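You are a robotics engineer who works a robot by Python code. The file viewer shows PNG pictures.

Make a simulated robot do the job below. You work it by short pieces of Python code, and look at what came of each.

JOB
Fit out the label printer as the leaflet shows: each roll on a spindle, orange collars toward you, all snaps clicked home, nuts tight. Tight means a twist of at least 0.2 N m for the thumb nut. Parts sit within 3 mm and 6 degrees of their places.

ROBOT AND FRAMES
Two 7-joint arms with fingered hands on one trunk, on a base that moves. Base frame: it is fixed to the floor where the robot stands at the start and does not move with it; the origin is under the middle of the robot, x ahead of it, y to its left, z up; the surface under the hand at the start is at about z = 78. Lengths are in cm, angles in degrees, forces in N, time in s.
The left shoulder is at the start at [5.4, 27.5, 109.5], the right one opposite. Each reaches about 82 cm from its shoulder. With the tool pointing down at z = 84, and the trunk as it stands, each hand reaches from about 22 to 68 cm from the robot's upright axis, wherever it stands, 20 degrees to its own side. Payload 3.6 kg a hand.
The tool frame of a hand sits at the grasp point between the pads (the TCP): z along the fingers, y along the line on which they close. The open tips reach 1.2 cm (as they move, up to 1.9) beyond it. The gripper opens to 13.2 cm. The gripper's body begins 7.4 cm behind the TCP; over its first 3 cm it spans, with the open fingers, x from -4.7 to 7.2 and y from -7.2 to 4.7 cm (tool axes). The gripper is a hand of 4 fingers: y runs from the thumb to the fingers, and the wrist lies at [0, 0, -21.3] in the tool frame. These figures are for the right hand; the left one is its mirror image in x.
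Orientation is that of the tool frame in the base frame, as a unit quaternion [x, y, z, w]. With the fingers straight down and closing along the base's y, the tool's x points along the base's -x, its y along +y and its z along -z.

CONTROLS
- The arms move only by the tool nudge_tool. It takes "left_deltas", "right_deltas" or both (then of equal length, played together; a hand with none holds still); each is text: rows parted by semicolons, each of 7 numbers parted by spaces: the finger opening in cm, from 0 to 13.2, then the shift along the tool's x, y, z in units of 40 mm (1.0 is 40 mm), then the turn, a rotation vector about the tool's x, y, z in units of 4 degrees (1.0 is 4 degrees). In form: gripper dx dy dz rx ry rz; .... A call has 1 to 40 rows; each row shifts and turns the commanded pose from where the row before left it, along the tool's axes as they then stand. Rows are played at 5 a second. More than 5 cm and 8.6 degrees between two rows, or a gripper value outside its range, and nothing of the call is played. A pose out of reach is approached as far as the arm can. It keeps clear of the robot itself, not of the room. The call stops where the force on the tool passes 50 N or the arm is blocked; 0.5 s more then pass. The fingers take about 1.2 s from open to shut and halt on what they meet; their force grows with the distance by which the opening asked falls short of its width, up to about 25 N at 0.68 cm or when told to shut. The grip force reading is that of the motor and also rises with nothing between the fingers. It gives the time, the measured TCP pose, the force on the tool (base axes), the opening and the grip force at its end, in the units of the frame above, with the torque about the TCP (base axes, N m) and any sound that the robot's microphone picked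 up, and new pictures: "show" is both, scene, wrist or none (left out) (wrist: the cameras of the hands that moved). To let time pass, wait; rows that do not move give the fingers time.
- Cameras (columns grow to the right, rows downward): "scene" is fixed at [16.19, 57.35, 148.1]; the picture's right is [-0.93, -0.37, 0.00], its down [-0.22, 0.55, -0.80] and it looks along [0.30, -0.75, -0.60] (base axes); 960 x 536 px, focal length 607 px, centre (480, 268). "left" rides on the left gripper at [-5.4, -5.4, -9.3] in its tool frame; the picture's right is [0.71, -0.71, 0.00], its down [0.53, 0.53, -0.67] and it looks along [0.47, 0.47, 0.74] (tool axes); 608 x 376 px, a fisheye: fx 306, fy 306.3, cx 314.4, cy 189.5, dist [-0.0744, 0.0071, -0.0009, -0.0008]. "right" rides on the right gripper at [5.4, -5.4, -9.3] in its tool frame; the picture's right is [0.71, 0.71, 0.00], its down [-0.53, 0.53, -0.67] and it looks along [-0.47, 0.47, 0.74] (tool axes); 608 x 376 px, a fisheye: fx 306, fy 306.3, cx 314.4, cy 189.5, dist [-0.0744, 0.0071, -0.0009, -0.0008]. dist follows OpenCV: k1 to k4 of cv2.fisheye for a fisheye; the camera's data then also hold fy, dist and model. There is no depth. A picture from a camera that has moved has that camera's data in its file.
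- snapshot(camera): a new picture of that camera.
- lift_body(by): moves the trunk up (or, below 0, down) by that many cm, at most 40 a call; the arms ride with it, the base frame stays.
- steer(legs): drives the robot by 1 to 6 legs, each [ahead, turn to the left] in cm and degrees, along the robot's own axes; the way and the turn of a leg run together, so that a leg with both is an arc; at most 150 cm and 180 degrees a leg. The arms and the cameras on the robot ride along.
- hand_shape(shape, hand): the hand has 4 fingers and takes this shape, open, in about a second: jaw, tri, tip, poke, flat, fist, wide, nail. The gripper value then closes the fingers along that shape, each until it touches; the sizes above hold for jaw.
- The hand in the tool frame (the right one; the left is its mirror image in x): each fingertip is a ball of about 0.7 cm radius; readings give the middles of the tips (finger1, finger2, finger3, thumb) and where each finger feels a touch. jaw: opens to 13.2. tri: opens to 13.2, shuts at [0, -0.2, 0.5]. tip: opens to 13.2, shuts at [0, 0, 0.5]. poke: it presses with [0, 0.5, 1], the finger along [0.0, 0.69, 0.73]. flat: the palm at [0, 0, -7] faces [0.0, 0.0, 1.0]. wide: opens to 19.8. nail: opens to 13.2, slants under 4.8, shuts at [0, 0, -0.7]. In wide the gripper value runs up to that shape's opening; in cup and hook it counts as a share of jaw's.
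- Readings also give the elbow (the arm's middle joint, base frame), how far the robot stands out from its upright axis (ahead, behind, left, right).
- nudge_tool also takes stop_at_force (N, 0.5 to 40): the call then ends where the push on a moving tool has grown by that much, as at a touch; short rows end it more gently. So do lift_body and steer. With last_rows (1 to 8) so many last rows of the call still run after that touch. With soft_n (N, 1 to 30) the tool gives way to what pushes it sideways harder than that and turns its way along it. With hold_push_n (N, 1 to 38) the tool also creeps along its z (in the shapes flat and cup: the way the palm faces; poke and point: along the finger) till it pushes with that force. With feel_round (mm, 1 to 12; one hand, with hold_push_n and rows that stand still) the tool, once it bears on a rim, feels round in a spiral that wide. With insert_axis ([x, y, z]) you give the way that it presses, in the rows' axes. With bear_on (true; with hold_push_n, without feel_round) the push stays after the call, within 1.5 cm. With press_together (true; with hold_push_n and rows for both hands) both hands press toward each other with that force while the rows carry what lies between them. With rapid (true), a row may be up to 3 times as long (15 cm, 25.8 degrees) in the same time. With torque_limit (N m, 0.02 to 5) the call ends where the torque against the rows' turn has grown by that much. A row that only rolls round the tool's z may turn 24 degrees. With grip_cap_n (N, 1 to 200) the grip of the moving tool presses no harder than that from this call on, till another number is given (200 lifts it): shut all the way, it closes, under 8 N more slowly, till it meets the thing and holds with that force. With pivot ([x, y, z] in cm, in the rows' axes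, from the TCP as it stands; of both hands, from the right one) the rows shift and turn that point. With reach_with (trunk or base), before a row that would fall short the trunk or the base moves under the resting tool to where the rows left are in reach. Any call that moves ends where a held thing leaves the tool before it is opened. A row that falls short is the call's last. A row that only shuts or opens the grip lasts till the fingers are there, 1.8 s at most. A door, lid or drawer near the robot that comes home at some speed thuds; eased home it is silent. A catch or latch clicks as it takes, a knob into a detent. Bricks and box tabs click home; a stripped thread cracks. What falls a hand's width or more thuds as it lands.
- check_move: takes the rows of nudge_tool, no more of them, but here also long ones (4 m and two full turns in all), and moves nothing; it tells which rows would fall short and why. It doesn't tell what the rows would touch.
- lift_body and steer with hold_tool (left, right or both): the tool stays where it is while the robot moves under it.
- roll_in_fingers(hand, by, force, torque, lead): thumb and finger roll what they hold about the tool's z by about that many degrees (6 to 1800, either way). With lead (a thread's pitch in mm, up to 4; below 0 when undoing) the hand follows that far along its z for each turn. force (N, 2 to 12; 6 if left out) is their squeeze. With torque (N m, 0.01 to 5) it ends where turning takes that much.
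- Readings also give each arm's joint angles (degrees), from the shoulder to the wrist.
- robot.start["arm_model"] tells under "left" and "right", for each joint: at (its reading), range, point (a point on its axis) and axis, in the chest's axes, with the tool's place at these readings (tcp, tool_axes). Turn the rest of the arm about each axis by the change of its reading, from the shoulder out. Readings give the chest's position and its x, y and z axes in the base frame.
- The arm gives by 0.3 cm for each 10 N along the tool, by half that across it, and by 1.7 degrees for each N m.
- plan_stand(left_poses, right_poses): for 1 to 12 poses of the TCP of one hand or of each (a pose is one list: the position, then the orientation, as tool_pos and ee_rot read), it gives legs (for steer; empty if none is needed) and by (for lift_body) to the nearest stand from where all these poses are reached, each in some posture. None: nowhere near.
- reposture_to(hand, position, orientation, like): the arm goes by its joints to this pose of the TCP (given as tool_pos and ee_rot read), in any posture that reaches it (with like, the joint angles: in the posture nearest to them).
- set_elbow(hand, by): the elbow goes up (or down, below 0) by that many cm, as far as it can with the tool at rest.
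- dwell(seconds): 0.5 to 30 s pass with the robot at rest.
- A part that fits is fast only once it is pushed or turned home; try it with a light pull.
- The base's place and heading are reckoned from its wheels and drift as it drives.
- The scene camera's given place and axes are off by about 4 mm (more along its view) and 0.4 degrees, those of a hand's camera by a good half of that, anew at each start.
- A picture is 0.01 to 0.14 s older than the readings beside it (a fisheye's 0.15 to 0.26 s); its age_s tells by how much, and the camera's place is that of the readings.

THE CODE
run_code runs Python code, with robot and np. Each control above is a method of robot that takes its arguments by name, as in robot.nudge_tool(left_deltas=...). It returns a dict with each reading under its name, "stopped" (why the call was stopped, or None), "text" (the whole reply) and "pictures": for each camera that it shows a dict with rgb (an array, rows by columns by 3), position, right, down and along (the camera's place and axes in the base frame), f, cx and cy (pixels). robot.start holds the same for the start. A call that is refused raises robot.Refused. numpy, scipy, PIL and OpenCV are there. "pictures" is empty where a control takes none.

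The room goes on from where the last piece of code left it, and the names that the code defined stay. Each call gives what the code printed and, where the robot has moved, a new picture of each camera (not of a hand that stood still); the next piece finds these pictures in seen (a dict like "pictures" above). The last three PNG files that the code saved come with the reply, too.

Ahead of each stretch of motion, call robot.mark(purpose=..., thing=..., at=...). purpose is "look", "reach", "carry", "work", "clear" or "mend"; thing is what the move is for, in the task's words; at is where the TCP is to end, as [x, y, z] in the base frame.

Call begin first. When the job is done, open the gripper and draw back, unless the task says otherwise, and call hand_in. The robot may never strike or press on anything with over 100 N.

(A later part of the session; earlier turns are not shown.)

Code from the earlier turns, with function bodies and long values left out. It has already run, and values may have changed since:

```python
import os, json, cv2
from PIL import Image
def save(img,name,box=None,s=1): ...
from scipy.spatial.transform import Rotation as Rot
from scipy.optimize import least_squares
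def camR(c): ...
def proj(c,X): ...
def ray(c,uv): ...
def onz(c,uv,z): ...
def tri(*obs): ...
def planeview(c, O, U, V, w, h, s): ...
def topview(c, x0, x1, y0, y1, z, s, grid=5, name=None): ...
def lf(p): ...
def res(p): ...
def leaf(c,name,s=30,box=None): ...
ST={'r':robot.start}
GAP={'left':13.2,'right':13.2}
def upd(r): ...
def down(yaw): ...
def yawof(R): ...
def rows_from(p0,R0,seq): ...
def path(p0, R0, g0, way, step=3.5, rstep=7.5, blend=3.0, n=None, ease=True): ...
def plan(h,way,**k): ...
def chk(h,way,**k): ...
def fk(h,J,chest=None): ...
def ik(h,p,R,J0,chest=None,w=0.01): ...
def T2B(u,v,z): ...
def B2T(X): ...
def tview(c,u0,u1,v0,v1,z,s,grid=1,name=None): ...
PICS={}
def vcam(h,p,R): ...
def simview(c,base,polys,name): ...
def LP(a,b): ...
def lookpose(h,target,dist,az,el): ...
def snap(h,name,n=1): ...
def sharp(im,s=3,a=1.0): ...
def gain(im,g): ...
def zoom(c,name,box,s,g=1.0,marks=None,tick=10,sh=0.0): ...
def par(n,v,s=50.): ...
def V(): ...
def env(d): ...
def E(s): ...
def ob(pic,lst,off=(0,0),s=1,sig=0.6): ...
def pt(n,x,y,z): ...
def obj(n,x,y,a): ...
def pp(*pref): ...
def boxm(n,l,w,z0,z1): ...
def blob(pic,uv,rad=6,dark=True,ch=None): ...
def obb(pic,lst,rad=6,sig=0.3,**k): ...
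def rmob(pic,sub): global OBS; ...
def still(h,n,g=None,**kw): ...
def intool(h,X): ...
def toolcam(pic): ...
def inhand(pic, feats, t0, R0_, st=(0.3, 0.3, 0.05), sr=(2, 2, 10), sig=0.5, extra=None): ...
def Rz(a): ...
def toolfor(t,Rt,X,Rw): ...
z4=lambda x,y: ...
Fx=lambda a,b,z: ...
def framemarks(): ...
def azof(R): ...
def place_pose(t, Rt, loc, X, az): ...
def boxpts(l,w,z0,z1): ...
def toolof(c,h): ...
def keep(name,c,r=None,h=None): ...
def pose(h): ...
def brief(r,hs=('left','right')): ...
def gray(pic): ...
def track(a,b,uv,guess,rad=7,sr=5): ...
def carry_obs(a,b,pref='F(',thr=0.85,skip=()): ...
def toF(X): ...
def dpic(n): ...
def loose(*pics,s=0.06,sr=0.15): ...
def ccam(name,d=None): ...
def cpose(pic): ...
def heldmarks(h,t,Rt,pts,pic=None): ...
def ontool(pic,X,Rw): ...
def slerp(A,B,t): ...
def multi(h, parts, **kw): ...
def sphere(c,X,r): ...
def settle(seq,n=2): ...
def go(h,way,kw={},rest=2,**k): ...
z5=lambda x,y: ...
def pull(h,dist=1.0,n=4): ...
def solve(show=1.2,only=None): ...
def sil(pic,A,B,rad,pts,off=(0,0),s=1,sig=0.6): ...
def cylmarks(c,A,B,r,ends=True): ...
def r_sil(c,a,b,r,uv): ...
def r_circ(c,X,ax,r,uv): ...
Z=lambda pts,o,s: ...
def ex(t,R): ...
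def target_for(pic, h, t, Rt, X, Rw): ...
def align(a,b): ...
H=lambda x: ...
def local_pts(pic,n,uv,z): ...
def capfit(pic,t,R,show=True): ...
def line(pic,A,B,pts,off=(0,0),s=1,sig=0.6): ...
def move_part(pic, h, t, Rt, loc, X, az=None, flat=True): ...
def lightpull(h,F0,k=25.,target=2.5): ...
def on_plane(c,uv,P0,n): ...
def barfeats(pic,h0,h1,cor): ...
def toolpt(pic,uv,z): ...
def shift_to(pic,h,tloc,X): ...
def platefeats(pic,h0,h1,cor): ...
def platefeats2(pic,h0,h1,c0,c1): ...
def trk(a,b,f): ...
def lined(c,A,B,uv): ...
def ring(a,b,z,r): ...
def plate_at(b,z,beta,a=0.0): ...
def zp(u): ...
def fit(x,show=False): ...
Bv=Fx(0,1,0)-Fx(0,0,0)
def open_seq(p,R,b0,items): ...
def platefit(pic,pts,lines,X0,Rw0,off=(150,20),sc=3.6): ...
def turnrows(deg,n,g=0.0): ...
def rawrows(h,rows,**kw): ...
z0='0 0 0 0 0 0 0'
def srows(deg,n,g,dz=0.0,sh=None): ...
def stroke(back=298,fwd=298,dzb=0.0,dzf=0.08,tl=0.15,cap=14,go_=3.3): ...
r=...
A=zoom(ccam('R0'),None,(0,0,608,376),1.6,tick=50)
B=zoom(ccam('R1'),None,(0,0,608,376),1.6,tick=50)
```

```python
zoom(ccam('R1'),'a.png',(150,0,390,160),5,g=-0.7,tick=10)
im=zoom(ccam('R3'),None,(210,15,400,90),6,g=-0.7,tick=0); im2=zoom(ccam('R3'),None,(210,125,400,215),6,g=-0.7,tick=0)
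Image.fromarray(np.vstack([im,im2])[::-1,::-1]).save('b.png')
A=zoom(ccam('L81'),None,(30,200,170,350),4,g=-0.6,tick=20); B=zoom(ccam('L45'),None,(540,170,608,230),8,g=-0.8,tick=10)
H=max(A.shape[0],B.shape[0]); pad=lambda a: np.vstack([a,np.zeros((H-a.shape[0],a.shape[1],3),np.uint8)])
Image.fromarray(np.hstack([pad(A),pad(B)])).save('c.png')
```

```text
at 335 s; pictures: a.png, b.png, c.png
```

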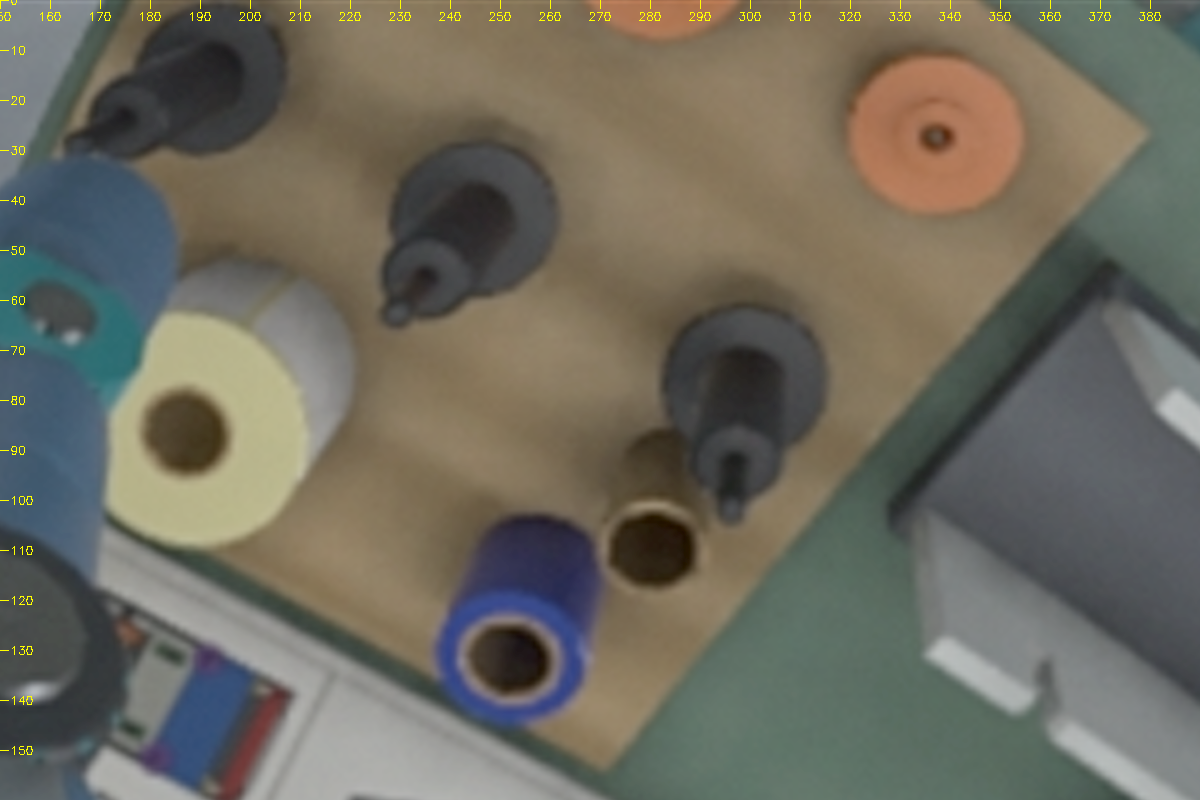

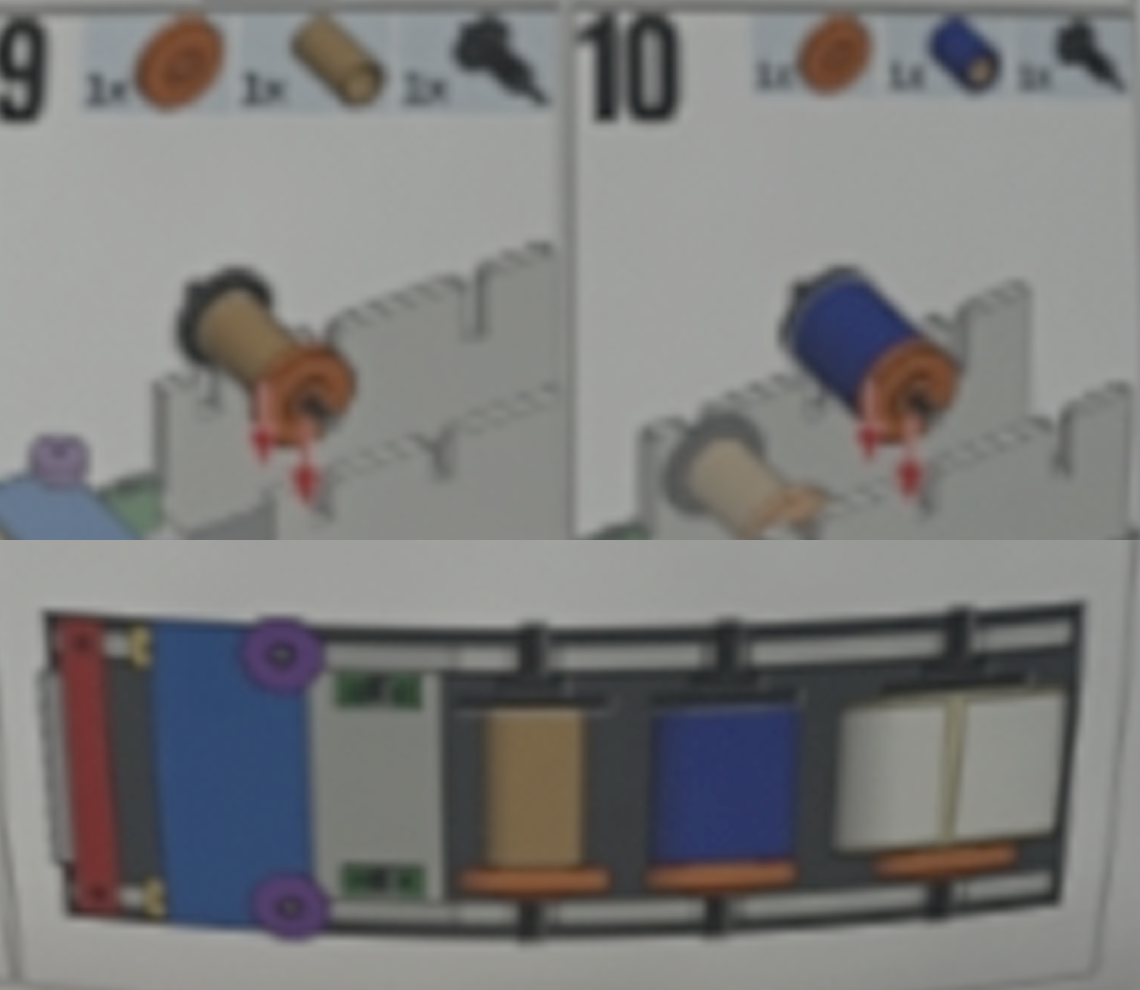

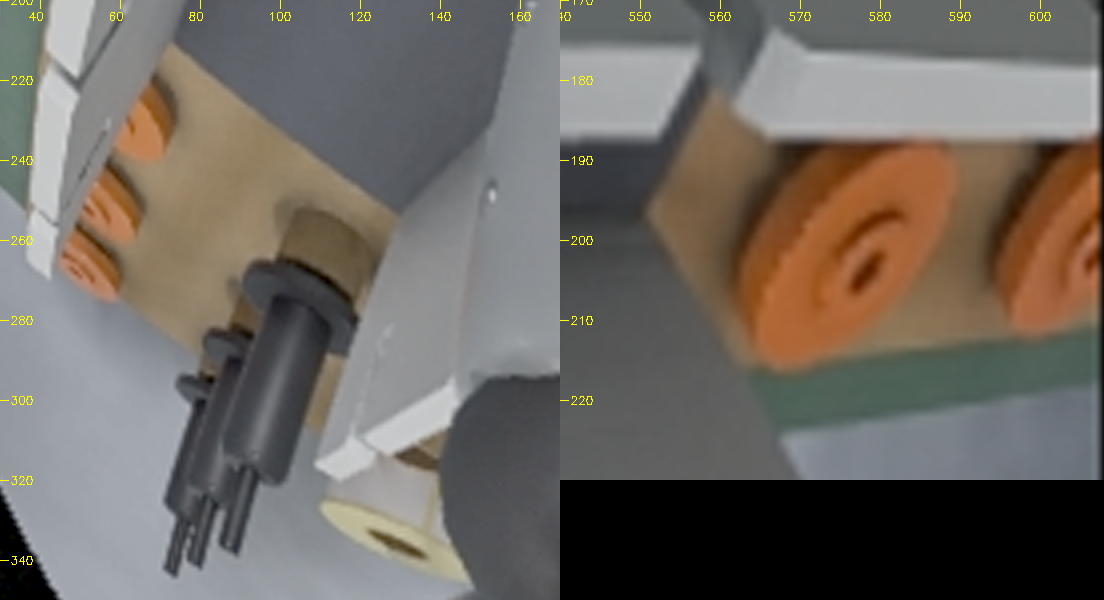

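```python
for n,(x_,y_) in dict(s1=(37.5,-43),s2=(35,-52),s3=(32.5,-61),k1=(29,-43),k2=(26.5,-52),k3=(24,-61),c1=(43,-45),c2=(47,-48.3),c3=(43,-57)).items(): obj('w'+n,x_,y_,0); par('w'+n+'_a',0,0.001)
for n,v in dict(wzF=82,wzB=87.5,wzT=90.5,wzc1=84.3,wzc2=84.3,wzc3=83.8,wzK=80).items(): par(n,v,3)
Sx=lambda n,z: f'O("w{n}",0,0,{z})'
ob('R1',[(Sx('s1','wzT'),(731,510)),(Sx('s1','wzB'),(737,461)),(Sx('s1','wzF'),(745,381)),(Sx('s2','wzT'),(397,313)),(Sx('s2','wzB'),(426,277)),(Sx('s2','wzF'),(473,221)),(Sx('s3','wzB'),(129,119)),(Sx('s3','wzF'),(212,79)),(Sx('c1','wzc1'),(651,549)),(Sx('c2','wzc2'),(510,658)),(Sx('c3','wzc3'),(186,432)),(Sx('k1','wzK'),(936,135))],off=(150,0),s=5)
ob('S9',[(Sx('s1','wzT'),(539,404)),(Sx('s1','wzB'),(526,508)),(Sx('s1','wzF'),(508,707)),(Sx('s2','wzT'),(720,262)),(Sx('s2','wzB'),(707,362)),(Sx('s2','wzF'),(685,558)),(Sx('s3','wzT'),(886,134)),(Sx('s3','wzB'),(870,226)),(Sx('s3','wzF'),(846,419)),(Sx('c2','wzc2'),(194,477)),(Sx('c3','wzc3'),(477,314)),(Sx('c1','wzc1'),(344,564))],off=(505,140),s=8,sig=0.5)
loose('L81',s=0.1)
ob('L81',[(Sx('s1','wzT'),(230,550)),(Sx('s2','wzT'),(196,564)),(Sx('s3','wzT'),(172,573)),(Sx('c3','wzc3'),(396,543)),('F(wi,bE,zt)',(314,464)),('F(wo,bE,zt)',(328,476))],off=(30,200),s=4,sig=0.8)
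ob('L45',[(Sx('k1','wzK'),(864,270))],off=(470,170),s=8)
solve(only=['ws','wk','wc','wz','L81_'],show=2); pp('ws','wk','wc','wz','L81_')
c=ccam('R1')
def wid(c,X,u0,u1,off,s): 
    a=on_plane(c,np.array(off)+np.array(u0)/s,X,np.array([0,0,1.])); b=on_plane(c,np.array(off)+np.array(u1)/s,X,np.array([0,0,1.])); return round(np.linalg.norm(a-b),2)
for nm,ex,u0,u1 in [('flange',Sx('s1','wzF'),(662,381),(828,381)),('body',Sx('s1','wzB'),(693,461),(781,461)),('axle',Sx('s1','wzT'),(716,510),(746,510)),('core o',Sx('c1','wzc1'),(599,549),(703,549)),('core i',Sx('c1','wzc1'),(608,549),(695,549)),('ribbon',Sx('c2','wzc2'),(436,658),(586,658)),('rib i',Sx('c2','wzc2'),(468,658),(552,658)),('label',Sx('c3','wzc3'),(186,311),(186,546)),('lab i',Sx('c3','wzc3'),(143,432),(229,432)),('collar',Sx('k1','wzK'),(848,135),(1025,135)),('hole',Sx('k1','wzK'),(919,135),(953,135))]:
    print(nm,wid(c,E(ex),u0,u1,(150,0),5))
for n in 's1 s2 s3 c1 c2 c3 k1'.split(): print(n,toF(E(Sx(n,0))))
```

```text
rms 0.42 n 776
    L13 F(-wi,bD0,zd) [-1.3  2.4]
    L19 O("rb",-(wi+wo)/2,0,zB+rh) [-1.7  0.1]
    L41 F(gBa,gBb+gb,zd+gh+gBz) [ 0.2 -1. ]
    L57 F(gBa+gw,gBb+gl,zd+gh+gBz) [-0.5  2.1]
ws1_x=37.60±0.04; ws1_y=-44.13±0.04; ws1_a=-0.00±0.00; ws2_x=35.24±0.04; ws2_y=-53.04±0.04; ws2_a=0.00±0.00; ws3_x=32.86±0.04; ws3_y=-61.90±0.07; ws3_a=0.00±0.00; wk1_x=28.78±0.08; wk1_y=-41.81±0.08; wk1_a=0.00±0.00; wk2_x=26.50±50.00; wk2_y=-52.00±50.00; wk2_a=0.00±0.00; wk3_x=24.00±50.00; wk3_y=-61.00±50.00; wk3_a=-0.00±0.00; wc1_x=42.38±0.08; wc1_y=-45.11±0.08; wc1_a=-0.00±0.00; wc2_x=47.33±0.09; wc2_y=-47.98±0.09; wc2_a=0.00±0.00; wc3_x=42.84±0.08; wc3_y=-59.34±0.11; wc3_a=-0.00±0.00; wzF=81.67±0.07; wzB=87.50±0.07; wzT=90.38±0.05; wzc1=84.29±0.12; wzc2=84.22±0.12; wzc3=84.23±0.12; wzK=80.33±0.10; L81_dx=-0.02±0.07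; L81_wx=0.01±0.12; L81_dy=0.01±0.10; L81_wy=-0.03±0.15; L81_dz=0.01±0.07; L81_wz=-0.06±0.11
flange 4.73
body 2.21
axle 0.7
core o 2.96
core i 2.48
ribbon 4.62
rib i 2.58
label 7.66
lab i 2.81
collar 4.91
hole 0.94
s1 [  3.63 -29.18   0.  ]
s2 [  3.66 -38.39   0.  ]
s3 [  3.66 -47.57   0.  ]
c1 [  8.5  -28.88   0.  ]
c2 [ 14.02 -30.37   0.  ]
c3 [ 12.63 -42.5    0.  ]
k1 [ -5.5  -29.22   0.  ]
at 335 s; pictures: none, as the robot has not moved
```

```python
am=robot.start['arm_model']
for h in ('left','right'): print(h,[j['range'] for j in am[h]['joints']] if 'joints' in am[h] else am[h])
Uv=np.array([0,0,1.])
def frameR(x,z): 
    x=np.array(x,float); z=np.array(z,float); z/=np.linalg.norm(z); x=x-z*(x@z); x/=np.linalg.norm(x); return Rot.from_matrix(np.column_stack([x,np.cross(z,x),z]))
def handover(tau,C):
    t=np.radians(tau); s=Uv*np.cos(t)-Bv*np.sin(t); zL=-Bv*np.cos(t)-Uv*np.sin(t)
    RL=frameR(s,zL); RR=align(Uv,s)*down(30)
    return s,RL,RR
r=ST['r']; JL=r['left_joint angles']; JR=r['right_joint angles']; print(JL,JR,pose('right')[0],yawof(pose('right')[1]))
for tau in (0,15,25,40):
    C=Fx(2,-25,98); s,RL,RR=handover(tau,C)
    print(tau,'L',ik('left',C,RL,[85,20,-70,90,-90,30,60]),'R',ik('right',C+3.8*s,RR,JR))
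```

```text
left {'at': [102.22, 22.64, -61.87, 84.11, -81.35, 102.4, -5.63], 'range': [[-66.0, 170.0], [-23.0, 147.0], [-147.0, 147.0], [2.0, 144.0], [-164.0, 164.0], [-115.0, 115.0], [-172.0, 172.0]], 'point': [[1.89, 21.46, 0.14], [3.85, 27.55, 2.47], [12.96, 27.81, 4.63], [34.15, 25.58, 10.24], [37.73, 17.0, 12.88], [39.33, -2.04, 17.19], [39.68, -2.04, 11.71]], 'axis': [[0.0003, -0.9554, -0.2955], [-0.2126, -0.2888, 0.9335], [-0.9727, -0.0285, -0.2304], [0.2314, -0.1966, -0.9528], [-0.0818, 0.972, -0.2204], [0.9932, 0.0979, 0.0631], [-0.0634, 0.0001, 0.998]], 'slides': [False, False, False, False, False, False, False], 'tcp': [40.68, -2.04, -4.05], 'tool_axes': [[-0.998, 0.0001, -0.0634], [0.0001, 1.0, -0.0001], [0.0634, -0.0001, -0.998]]}
right {'at': [102.61, 82.47, -56.56, 104.96, -59.77, 115.23, 144.89], 'range': [[-66.0, 170.0], [-23.0, 147.0], [-147.0, 147.0], [2.0, 144.0], [-164.0, 164.0], [-115.0, 115.0], [-172.0, 172.0]], 'point': [[1.89, -21.45, 0.15], [3.85, -27.53, 2.49], [7.67, -35.4, 5.82], [18.38, -52.19, 15.26], [24.53, -47.33, 20.91], [34.18, -32.84, 29.88], [34.52, -32.84, 24.39]], 'axis': [[-0.0003, -0.9553, 0.2956], [0.2192, -0.2884, -0.9321], [0.4077, -0.8408, 0.3561], [-0.6714, -0.0118, 0.741], [0.4926, 0.7399, 0.4581], [-0.8164, 0.5752, -0.0511], [0.0626, 0.0002, -0.998]], 'slides': [False, False, False, False, False, False, False], 'tcp': [35.51, -32.84, 8.64], 'tool_axes': [[-0.998, 0.0001, -0.0626], [0.0001, 1.0, 0.0002], [0.0626, 0.0002, -0.998]]}
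[88.8, 30.6, -74.4, 100.6, -90.9, 87.9, -72.2] [85.4, 75.0, -72.8, 85.1, -88.8, 69.4, 156.6] [ 47.61 -59.89  96.95] -57.22736941079107
0 L (array([  59.83,    4.34,  -54.  ,   86.21, -114.11,   17.42,   75.65]), np.float64(0.04973178391673957)) R (array([ 95.1 ,  69.59, -66.44, 109.63, -71.54,  97.94,  99.29]), np.float64(0.01596040130764218))
15 L (array([  70.47,    7.49,  -56.45,   87.8 , -120.63,   31.31,   93.99]), np.float64(0.044513697261421244)) R (array([ 85.96,  76.13, -59.37, 107.62, -64.21,  90.31,  90.49]), np.float64(0.020342307313777633))
25 L (array([  81.8 ,   10.33,  -62.67,   85.99, -113.78,   35.5 ,  100.43]), np.float64(0.03958482158709466)) R (array([ 78.63,  79.27, -54.51, 105.6 , -58.28,  85.82,  83.9 ]), np.float64(0.02462493762578403))
40 L (array([ 98.29,  10.63, -72.25,  78.69, -94.41,  40.99,  99.  ]), np.float64(0.022761376141096707)) R (array([ 65.26,  81.08, -45.38, 101.68, -48.81,  81.38,  73.84]), np.float64(0.032508796479095124))
at 335 s; pictures: none, as the robot has not moved
```

```python
def nrows(h,way,**k):
    p,R=pose(h); return len(path(p,R,GAP[h],way,**k))
def go2(wl,wr,kw={},rest=2,kl={},kr={}):
    N=max(nrows('left',wl,**kl),nrows('right',wr,**kr)); S={}; P={}
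    for h,w,k in (('left',wl,kl),('right',wr,kr)):
        P[h]=pose(h); S[h]=settle(path(*P[h],GAP[h],w,n=N,**k),rest)
    return multi2(S['left'],S['right'],**kw)
def multi2(SL,SR,**kw):
    n=max(len(SL),len(SR)); S={'left':SL+[SL[-1]]*(n-len(SL)),'right':SR+[SR[-1]]*(n-len(SR))}; P={h:pose(h) for h in S}
    for i in range(0,n,40):
        r=upd(robot.nudge_tool(**{h+'_deltas':rows_from(*P[h],S[h][i:i+40]) for h in S},**kw))
        for h in S: P[h]=S[h][i:i+40][-1][:2]
        if r['stopped']: break
    for h in S: GAP[h]=S[h][-1][2]
    brief(r); return r
TAU=25; CH=Fx(3,-17,99.5); sH,RLH,RRH=handover(TAU,CH); zLH=RLH.apply([0,0,1]); WL=CH-9*zLH
robot.mark(purpose='clear',thing='second purple thumb nut',at=WL.round(1).tolist())
r=rawrows('left',['3.4 0 0 0 0 0 0'],grip_cap_n=14)
p,R=pose('left'); C1=E(Sx('c1',0)); GAP['right']=13.2
wl=[(p+[0,0,5],down(-80),3.6),(Fx(4,-1,98),down(-10),5),(WL,RLH,6)]
wr=[((45,-51,97.0),down(-8),6),((C1[0],C1[1],95),down(22),4.6),((C1[0],C1[1],92.8),down(22),4.6)]
chk('left',wl,rstep=8.2); chk('right',wr)
robot.mark(purpose='reach',thing='brown core',at=[round(C1[0],1),round(C1[1],1),84.0])
r=go2(wl,wr,rest=3,kl=dict(rstep=8.2,blend=2),kr=dict(blend=1.5))
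c=snap('right','R4',3)
mk=[E(Sx(n,z)) for n,z in (('s1','wzT'),('s1','wzB'),('s2','wzT'),('c1','wzc1'),('c2','wzc2'),('c3','wzc3'),('k1','wzK'))]
zoom(ccam('R4'),'a.png',(0,0,608,376),2,g=1.1,marks=mk+framemarks(),tick=50)
```

```text
t 336.1 stopped: None
  left [46.95, -13.28, 86.82] yaw -93.69 z [-0.001, 0.001, -1.0] F [-0.57, -0.73, -0.24] T [0.05, 0.01, -0.02] gap 3.39 grip 0.1 J [88.9, 30.7, -74.4, 100.6, -90.8, 88.0, -72.8]
every row is in reach
left fingertips at the last pose, as now bent (base frame): [[42.3, -23.8, 100.9], [39.8, -24.1, 103.0], [41.8, -25.7, 105.1], [44.3, -25.3, 103.0]]
every row is in reach
right fingertips at the last pose, as now bent (base frame): [[35.7, -47.9, 92.2], [39.7, -38.5, 92.2], [49.1, -42.5, 92.3], [45.1, -51.9, 92.3]]
t 342.4 stopped: None
  left [42.1, -24.37, 103.32] yaw 74.84 z [-0.235, -0.876, -0.422] F [-0.13, -0.18, -0.11] T [0.0, 0.03, -0.01] gap 6.02 grip 0.0 J [80.1, 41.0, -59.6, 115.5, -102.7, 36.1, 103.0]
  right [42.42, -45.01, 92.93] yaw 22.10 z [-0.001, -0.0, -1.0] F [-0.06, -0.03, 0.06] T [0.03, 0.02, 0.01] gap 4.57 grip 0.0 J [86.6, 65.1, -72.6, 97.3, -81.8, 89.7, 95.0]
at 342 s; pictures: scene, right, left, a.png
```

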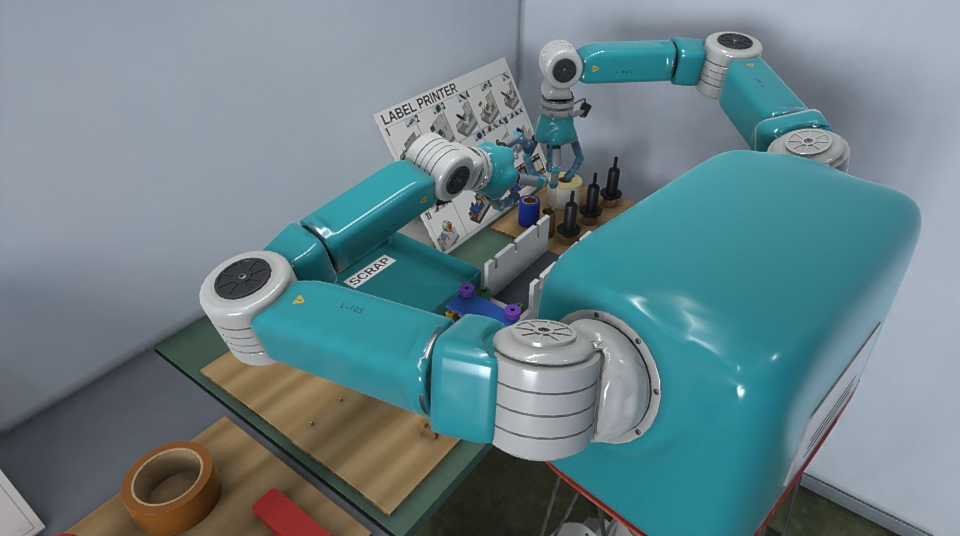

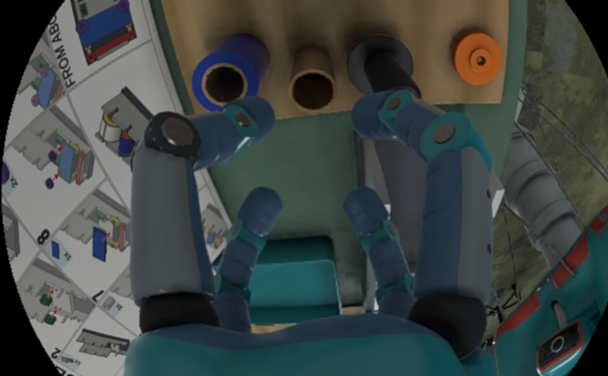

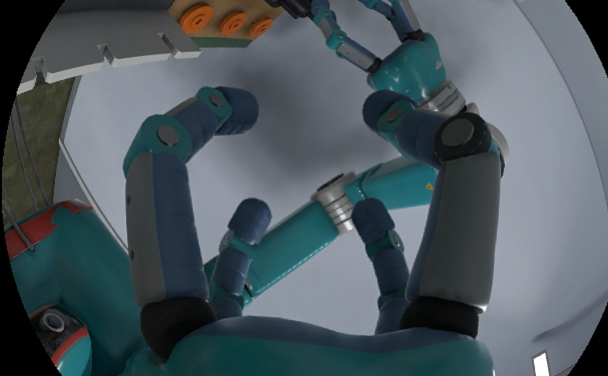

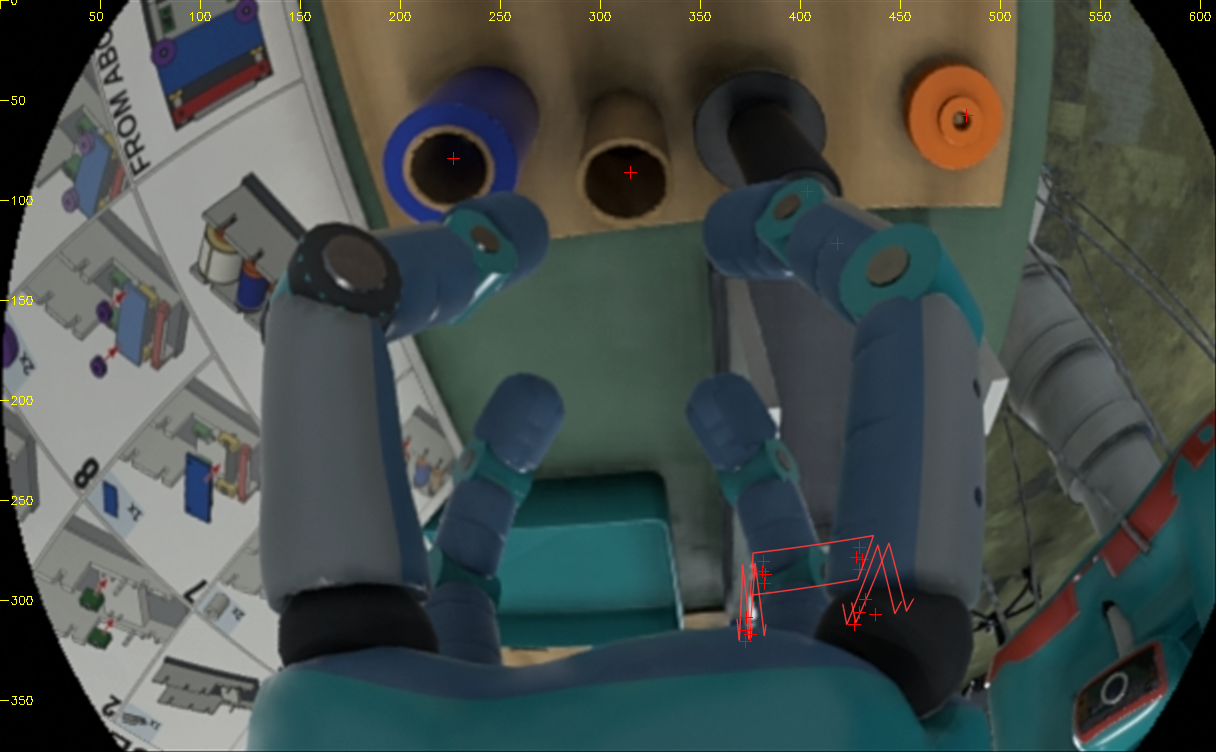

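```python
from scipy.ndimage import map_coordinates, gaussian_filter
def circ(X,ax,r,t):
    ax=np.array(ax,float); ax/=np.linalg.norm(ax); u=np.cross(ax,[0.3,0.9,0.1]); u/=np.linalg.norm(u); v=np.cross(ax,u)
    return np.array(X)+r*(np.outer(np.cos(t),u)+np.outer(np.sin(t),v))
def edges(c,X,ax,r,w=4,n=48,score=None,sign=0,mask=None,thr=4):
    im=c['rgb'].astype(float); im=gaussian_filter(im,(0.6,0.6,0)); t=np.linspace(0,2*np.pi,n,endpoint=False)
    P=proj(c,circ(X,ax,r,t)); Q=proj(c,circ(X,ax,r*1.03,t)); T=np.roll(P,-1,0)-np.roll(P,1,0); N=np.c_[T[:,1],-T[:,0]]; N/=np.linalg.norm(N,axis=1)[:,None]; N*=np.sign(((Q-P)*N).sum(1))[:,None]
    s=np.arange(-w,w+.01,0.25); out=[]
    for p,nn in zip(P,N):
        if not(3<p[0]<im.shape[1]-4 and 3<p[1]<im.shape[0]-4): continue
        if mask is not None and not mask(p): continue
        q=p+s[:,None]*nn; v=np.stack([map_coordinates(im[...,k],[q[:,1],q[:,0]],order=3,mode='nearest',prefilter=False) for k in range(3)],1)
        g=np.gradient(v,0.25,axis=0); m=np.linalg.norm(g,axis=1) if score is None else g@np.array(score,float)
        i=np.argmax(m)
        if 0<i<len(s)-1 and m[i]>thr: out.append(q[i])
    return np.array(out)
def circres(c,X,ax,r,U):
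    t=np.linspace(0,2*np.pi,181); P=proj(c,circ(X,ax,r,t)); D=U[:,None]-P[None]; i=np.argmin((D**2).sum(2),1)%180
    T=P[i+1]-P[i-1 if False else i]; T/=np.linalg.norm(T,axis=1)[:,None]; d_=U-P[i]; return d_[:,0]*T[:,1]-d_[:,1]*T[:,0]
def fitcirc(c,X,ax,r,free='xy',it=(5,2.5),**k):
    X=np.array(X,float); ax=np.array(ax,float); e1=np.cross(ax,[0,1.,0.01]); e1/=np.linalg.norm(e1); e2=np.cross(ax,e1)
    for w in it:
        U=edges(c,X,ax,r,w,**k)
        def mk(x): return X+x[0]*e1+x[1]*e2+(x[2]*ax if 'z' in free else 0),r+(x[2] if 'r' in free else 0)
        s=least_squares(lambda x: np.r_[circres(c,mk(x)[0],ax,mk(x)[1],U),1e-3*x],np.zeros(3),loss='cauchy',f_scale=0.5,diff_step=1e-3,x_scale=0.05)
        X,r=mk(s.x)
    e=circres(c,X,ax,r,U); ok=np.abs(e)<1.0
    return X,r,U[ok],f'{ok.sum()}/{len(U)} rms {np.sqrt(np.mean(e[ok]**2)):.2f}'
def cm(X,ax,r): return circ(X,ax,r,np.linspace(0,2*np.pi,37))
c=ccam('R4'); mk=[]; F4={}
for nm,n,z,r_,u,k in [('core i','c1','wzc1',1.25,(312,90),dict(score=(1,1,0))),('rib i','c2','wzc2',1.29,(224.5,83),dict(score=(1,1,0))),('rib o','c2','wzc2',2.3,(224.5,83),dict(mask=lambda p:p[0]<215 or p[1]<65)),('flange','s1','wzF',2.36,(380,65),dict(score=(1,0.5,-0.5),mask=lambda p:p[1]<85)),('collar','k1','wzK-0.6',2.45,(478,58.5),dict(score=(-1,0,1)))]:
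    X0=onz(c,u,E(z)); X,r2,U,info=fitcirc(c,X0,Uv,r_,free='xyr',**k); print(nm,X,round(r2,3),info,'model',E(Sx(n,z))); mk.append(cm(X,Uv,r2)); F4[nm]=X
zoom(c,'a.png',(180,20,520,130),3.6,g=-0.7,marks=mk,tick=20)
cl=snap('left','L83',3); zoom(ccam('L83'),'b.png',(165,0,305,55),8,g=-0.8,tick=10)
zoom(c,'c.png',(445,22,510,92),12,g=-0.8,tick=10)
```

```text
core i [ 42.66 -44.83  84.29] 1.31 48/48 rms 0.26 model [ 42.38 -45.11  84.29]
rib i [ 47.68 -47.73  84.22] 1.314 45/48 rms 0.28 model [ 47.33 -47.98  84.22]
rib o [ 47.67 -47.75  84.22] 2.318 28/28 rms 0.24 model [ 47.33 -47.98  84.22]
flange [ 37.84 -43.86  81.67] 2.466 26/26 rms 0.30 model [ 37.6  -44.13  81.67]
collar [ 28.94 -41.48  79.73] 2.455 48/48 rms 0.14 model [ 28.78 -41.81  79.73]
at 342 s; pictures: a.png, b.png, c.png
```

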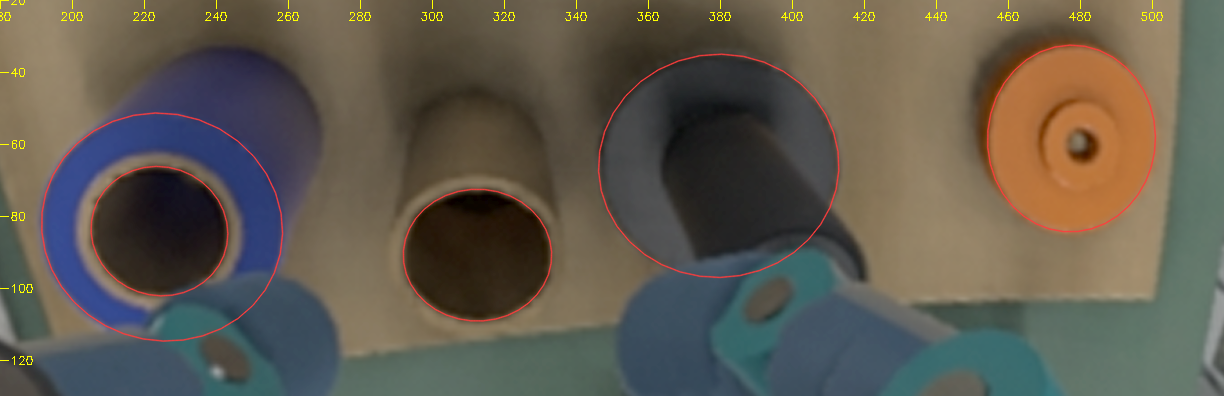

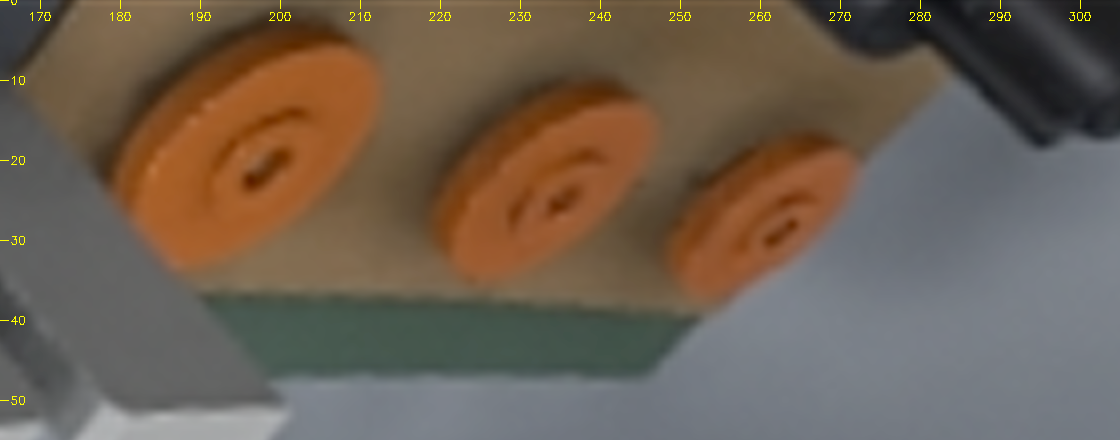

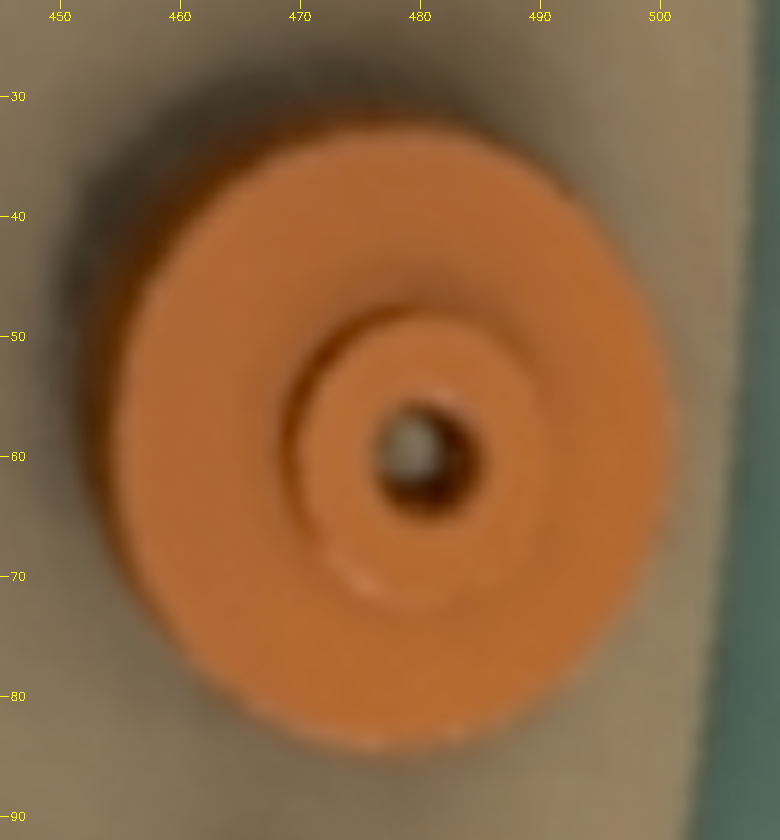

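```python
cl=toolcam('L0'); cr=toolcam('R0')
A=zoom(cl,None,(90,20,520,376),1.4,g=-0.7,tick=0); B=zoom(cr,None,(108.8,20,538.8,376),1.4,g=-0.7,tick=0)[:,::-1]
Image.fromarray(np.hstack([A,B])).save('a.png')
print({k:round(v,3) for k,v in V().items() if k.startswith('right_') or k.startswith('left_')}, cl['position'],cr['position'])
```

```text
{'left_tx': np.float64(0.151), 'left_rx': np.float64(-0.01), 'left_ty': np.float64(-0.189), 'left_ry': np.float64(0.06), 'left_tz': np.float64(0.021), 'left_rz': np.float64(-0.028), 'right_tx': np.float64(-0.063), 'right_rx': np.float64(-0.088), 'right_ty': np.float64(0.055), 'right_ry': np.float64(0.075), 'right_tz': np.float64(0.049), 'right_rz': np.float64(0.022)} [-5.28 -5.26 -9.19] [ 5.2  -5.16 -9.33]
at 342 s; pictures: a.png
```

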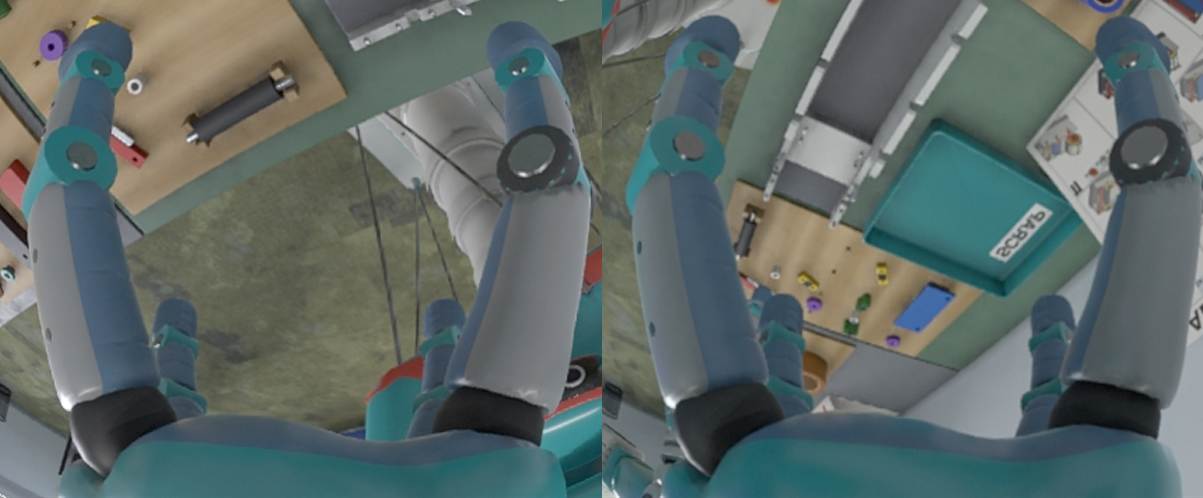

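```python
cl=toolcam('L0')
gl_=cv2.cvtColor(PICS['L0']['rgb'],cv2.COLOR_RGB2GRAY).astype(np.float32); gr_=cv2.cvtColor(PICS['R0']['rgb'],cv2.COLOR_RGB2GRAY).astype(np.float32)
def zL(u): return np.array([90,20])+np.array(u,float)/1.4
def zR(u): return np.array([538.8,20])+np.array([-(u[0]-602)-1,u[1]],float)/1.4
# (left px in the side-by-side, right px, plane point, plane normal)
FE=[((100,67),(708,60),(0,-0.75,0),(0,1,0)),((81,156),(688,146),(0,-0.95,0),(0,1,0)),((34,252),(638,243),(0,-0.6,0),(0,1,0)),((51,340),(653,330),(0,-0.6,0),(0,1,0)),
    ((517,67),(1127,61),(-0.75,0,0),(1,0,0)),((531,156),(1144,148),(-0.95,0,0),(1,0,0)),((159,341),(765,337),(-0.75,0,0),(1,0,0)),((452,340),(1061,336),(0,-0.75,0),(0,1,0)),
    ((101,38),(707,33),(0,0,0.5),(0,0,1)),((514,42),(1122,36),(0,0,0.5),(0,0,1)),((175,316),(782,311),(0,0,0.5),(0,0,1)),((443,316),(1051,312),(0,0,0.5),(0,0,1)),((158,389),(767,384),(0,-0.3,0),(0,1,0)),((453,386),(1064,383),(-0.3,0,0),(1,0,0))]
XS=[];US=[]
for ul,ur,P0,nn in FE:
    X=on_plane(cl,zL(ul),np.array(P0,float),np.array(nn,float)); XS.append(X*[-1,1,1]); US.append(zR(ur))
XS=np.array(XS);US=np.array(US); print(XS.round(1))
d0=V(); names=['right_t'+k for k in 'xyz']+['right_r'+k for k in 'xyz']
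def tcam(pic,d):
    c=dict(ccam(pic,d)); R=Rot.from_quat(c['tq'])
    return c,R
def resid(x):
    d=dict(d0); d.update(zip(names,x)); c=dict(ccam('R4',d)); R=Rot.from_quat(c['tq'])
    return (proj(c,c['tp']+R.apply(XS))-US).ravel()
print(resid([d0[n] for n in names]).round(1))
s=least_squares(lambda x: np.r_[resid(x)/0.8,x[:3]/0.25,x[3:]/0.25],np.zeros(6),loss='soft_l1'); print(s.x,resid(s.x).round(1),np.sqrt(np.diag(np.linalg.inv(s.jac.T@s.jac))))
```

```text
[[ 6.7 -0.8 -1.8]
 [ 5.7 -1.  -4.4]
 [ 5.6 -0.6 -6.1]
 [ 4.9 -0.6 -7. ]
 [ 0.8 -6.6 -1.5]
 [ 1.  -5.6 -4.2]
 [ 0.8  6.5 -1.6]
 [-5.5 -0.8 -2. ]
 [ 7.6 -0.   0.5]
 [ 0.2 -7.2  0.5]
 [-0.1  7.6  0.5]
 [-7.4  0.2  0.5]
 [ 3.2 -0.3 -6.7]
 [ 0.3 -3.1 -6.6]]
[ 3.1  7.6  1.2  8.7 -2.4  6.  -3.8  4.3  9.8  4.4 13.4  5.1  1.3  1.8  6.   0.9  2.1  6.1  7.6  4.4  2.2  2.8  4.8  1.3  3.6 -0.2 10.7 -1.8]
[ 0.06  0.13  0.33 -0.24  0.4   0.42] [ 0.8 -0.6  0.5  0.4 -0.4 -0.  -1.4  1.7  0.3 -0.4  1.  -0.  -0.2  0.1  0.2  0.4 -0.5 -1.1 -0.6  0.3  0.4  0.9 -0.1  0.5  1.9 -0.4 -0.8 -1.7] [0.03 0.02 0.02 0.14 0.15 0.1 ]
at 342 s; pictures: none, as the robot has not moved
```

```python
cl=toolcam('L62'); print(cl['position'])
XS=np.array([on_plane(cl,zL(ul),np.array(P0,float),np.array(nn,float))*[-1,1,1] for ul,ur,P0,nn in FE]); print(XS.round(1).tolist())
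s=least_squares(lambda x: np.r_[resid(x)/0.8,x[:3]/0.25,x[3:]/0.25],np.zeros(6),loss='soft_l1'); print(s.x,resid(s.x).round(1))
for n,v,sg in zip(names,s.x,(0.04,0.04,0.05,0.15,0.15,0.12)): par(n,v,sg)
print(toolcam('R4')['position'])
c=ccam('R4')
for nm,n,z,r_,u,k in [('core i','c1','wzc1',1.31,(312,90),dict(score=(1,1,0))),('rib i','c2','wzc2',1.31,(224.5,83),dict(score=(1,1,0))),('flange','s1','wzF',2.45,(380,65),dict(score=(1,0.5,-0.5),mask=lambda p:p[1]<85)),('collar','k1','wzK-0.35',2.45,(478,58.5),dict(score=(-1,0,1)))]:
    X0=onz(c,u,E(z)); X,r2,U,info=fitcirc(c,X0,Uv,r_,free='xyr',**k); print(nm,X,round(r2,3),info,'model',E(Sx(n,z))); F4[nm]=X
```

```text
[-5.38 -5.6  -9.19]
[[6.9, -0.8, -1.2], [5.9, -1.0, -4.0], [5.7, -0.6, -5.8], [5.0, -0.6, -6.8], [0.8, -6.9, -1.3], [1.0, -5.9, -4.1], [0.8, 6.7, -1.3], [-6.0, -0.8, -1.6], [7.7, -0.4, 0.5], [0.3, -7.5, 0.5], [0.1, 7.3, 0.5], [-7.2, -0.1, 0.5], [3.2, -0.3, -6.6], [0.3, -3.3, -6.5]]
[-0.09 -0.09  0.12 -0.22  0.65  0.16] [ 0.8 -0.5  0.4  0.5 -0.4 -0.1 -1.3  1.7  0.2 -0.4  1.  -0.  -0.1  0.1  0.3  0.5 -0.6 -1.3 -0.7  0.3  0.4  0.8 -0.1  0.6  2.  -0.4 -0.8 -1.8]
[ 5.32 -5.46 -9.18]
core i [ 42.47 -44.83  84.29] 1.302 48/48 rms 0.28 model [ 42.38 -45.11  84.29]
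rib i [ 47.45 -47.7   84.22] 1.297 48/48 rms 0.35 model [ 47.33 -47.98  84.22]
flange [ 37.66 -43.84  81.67] 2.457 24/26 rms 0.21 model [ 37.6  -44.13  81.67]
collar [ 28.84 -41.59  79.98] 2.433 48/48 rms 0.14 model [ 28.78 -41.81  79.98]
at 342 s; pictures: none, as the robot has not moved
```

```python
X=F4['core i']; p1,R=shift_to('R4','right',np.zeros(3),[X[0],X[1],83.9]); R=down(22)
r=go('right',[((p1[0],p1[1],88),R,4.5),(p1,R,4.4)],rest=3,step=2.0,blend=1.0)
print(r['right_fingertips'])
c=snap('right','R5',3); c=ccam('R5')
X2,r2,U,info=fitcirc(c,X,Uv,1.3,free='xyz',score=(1,1,0),it=(8,3)); print(X2,info); p,R=cpose('R5'); print('in tool',R.inv().apply(X2-p))
zoom(c,'a.png',(160,20,560,280),3,g=-0.7,marks=[cm(X2,Uv,1.3)],tick=20)
```

```text
t 344.5 stopped: None
  right [42.45, -44.89, 83.92] yaw 22.00 z [-0.001, 0.001, -1.0] F [0.17, 0.09, 0.04] T [0.04, -0.01, 0.01] gap 4.4 grip 0.0 J [78.3, 61.7, -76.0, 97.1, -89.5, 81.1, 95.9]
[[2.78, 0.01, 0.5], [-0.07, 2.76, 0.5], [-2.93, -0.01, 0.48], [0.02, -2.77, 0.56]]
[ 42.4  -44.9   84.43] 42/48 rms 0.42
in tool [ 0.05  0.01 -0.51]
at 345 s; pictures: scene, right, a.png
```

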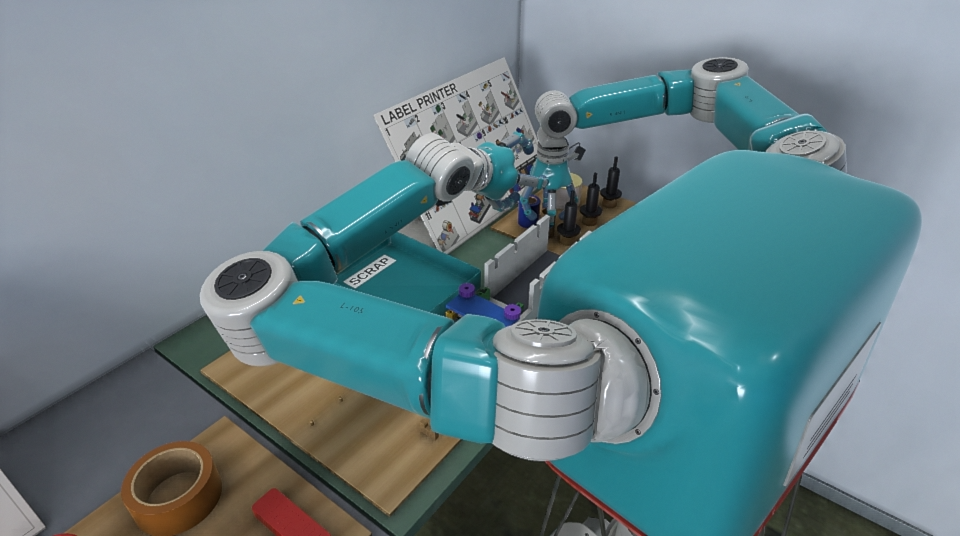

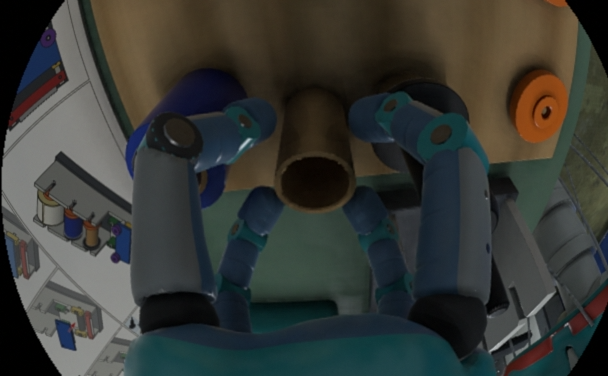

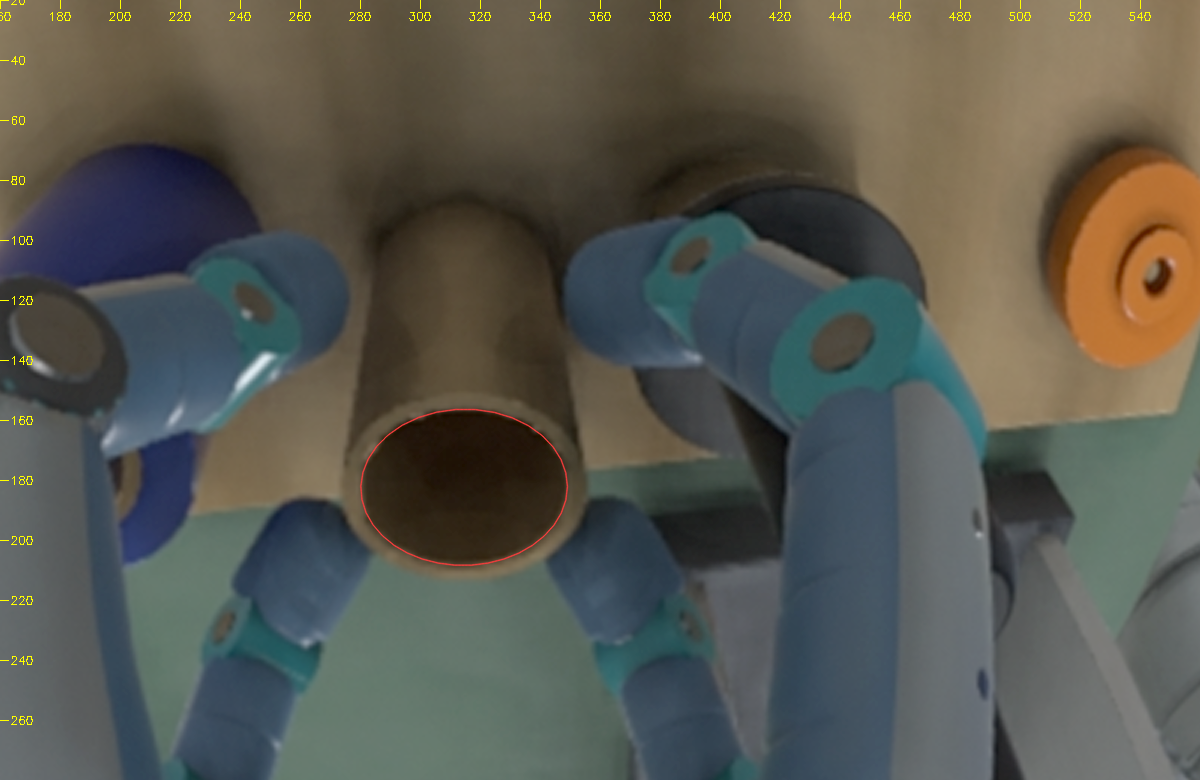

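```python
r=still('right',3,g=0,grip_cap_n=10); print(r['right_fingertips'])
c=snap('right','R6',2); tc_=toolcam('R6')
Xt,r2,U,info=fitcirc(tc_,[0,0,-0.45],Uv,1.3,free='xyz',score=(1,1,0),it=(6,3)); print('core top in tool',Xt,info)
p,R=pose('right'); z0_=p[2]; S1=F4['flange']; R=down(22); off_=R.apply([Xt[0],Xt[1],0])
tgt=np.array([S1[0],S1[1],0])-off_
robot.mark(purpose='carry',thing='brown core',at=[round(tgt[0],1),round(tgt[1],1),round(z0_+2.9,1)])
r=go('right',[(p+[0,0,13.2],R),(tgt+[0,0,z0_+13.2],R),(tgt+[0,0,z0_+9.3],R)],rest=4,step=2.6,blend=1.2)
c=snap('right','R7',3)
zoom(ccam('R7'),'a.png',(200,0,430,240),4.4,g=-0.6,marks=[cm(S1,Uv,2.45),cm(S1*[1,1,0]+[0,0,87.5],Uv,1.1)],tick=20)
```

```text
t 346.3 stopped: None
  right [42.45, -44.9, 83.92] yaw 21.98 z [-0.001, 0.001, -1.0] F [-0.14, -0.1, 0.27] T [0.01, 0.02, 0.01] gap 2.62 grip 9.9 J [78.3, 61.7, -76.0, 97.1, -89.5, 81.1, 95.9]
  extra {'right_touch': [[1.54, 0.0, 0.53], [-0.06, 1.59, 0.46], [-1.52, -0.05, 0.43], [-0.03, -1.45, 0.58]]}
[[1.92, -0.02, 0.45], [-0.02, 1.99, 0.57], [-1.85, 0.04, 0.51], [-0.02, -1.73, 0.48]]
core top in tool [-0.    0.02 -0.52] 40/48 rms 0.39
t 349.2 stopped: None
  right [37.71, -43.81, 93.12] yaw 22.08 z [-0.0, 0.0, -1.0] F [0.15, -0.1, -0.09] T [-0.03, 0.0, 0.01] gap 2.62 grip 9.6 J [86.4, 72.4, -71.8, 109.8, -79.8, 88.8, 100.5]
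  extra {'right_touch': [[1.45, -0.02, 0.5], [-0.08, 1.49, 0.43], [-1.53, -0.04, 0.52], [0.03, -1.34, 0.58]]}
at 349 s; pictures: scene, right, a.png
```

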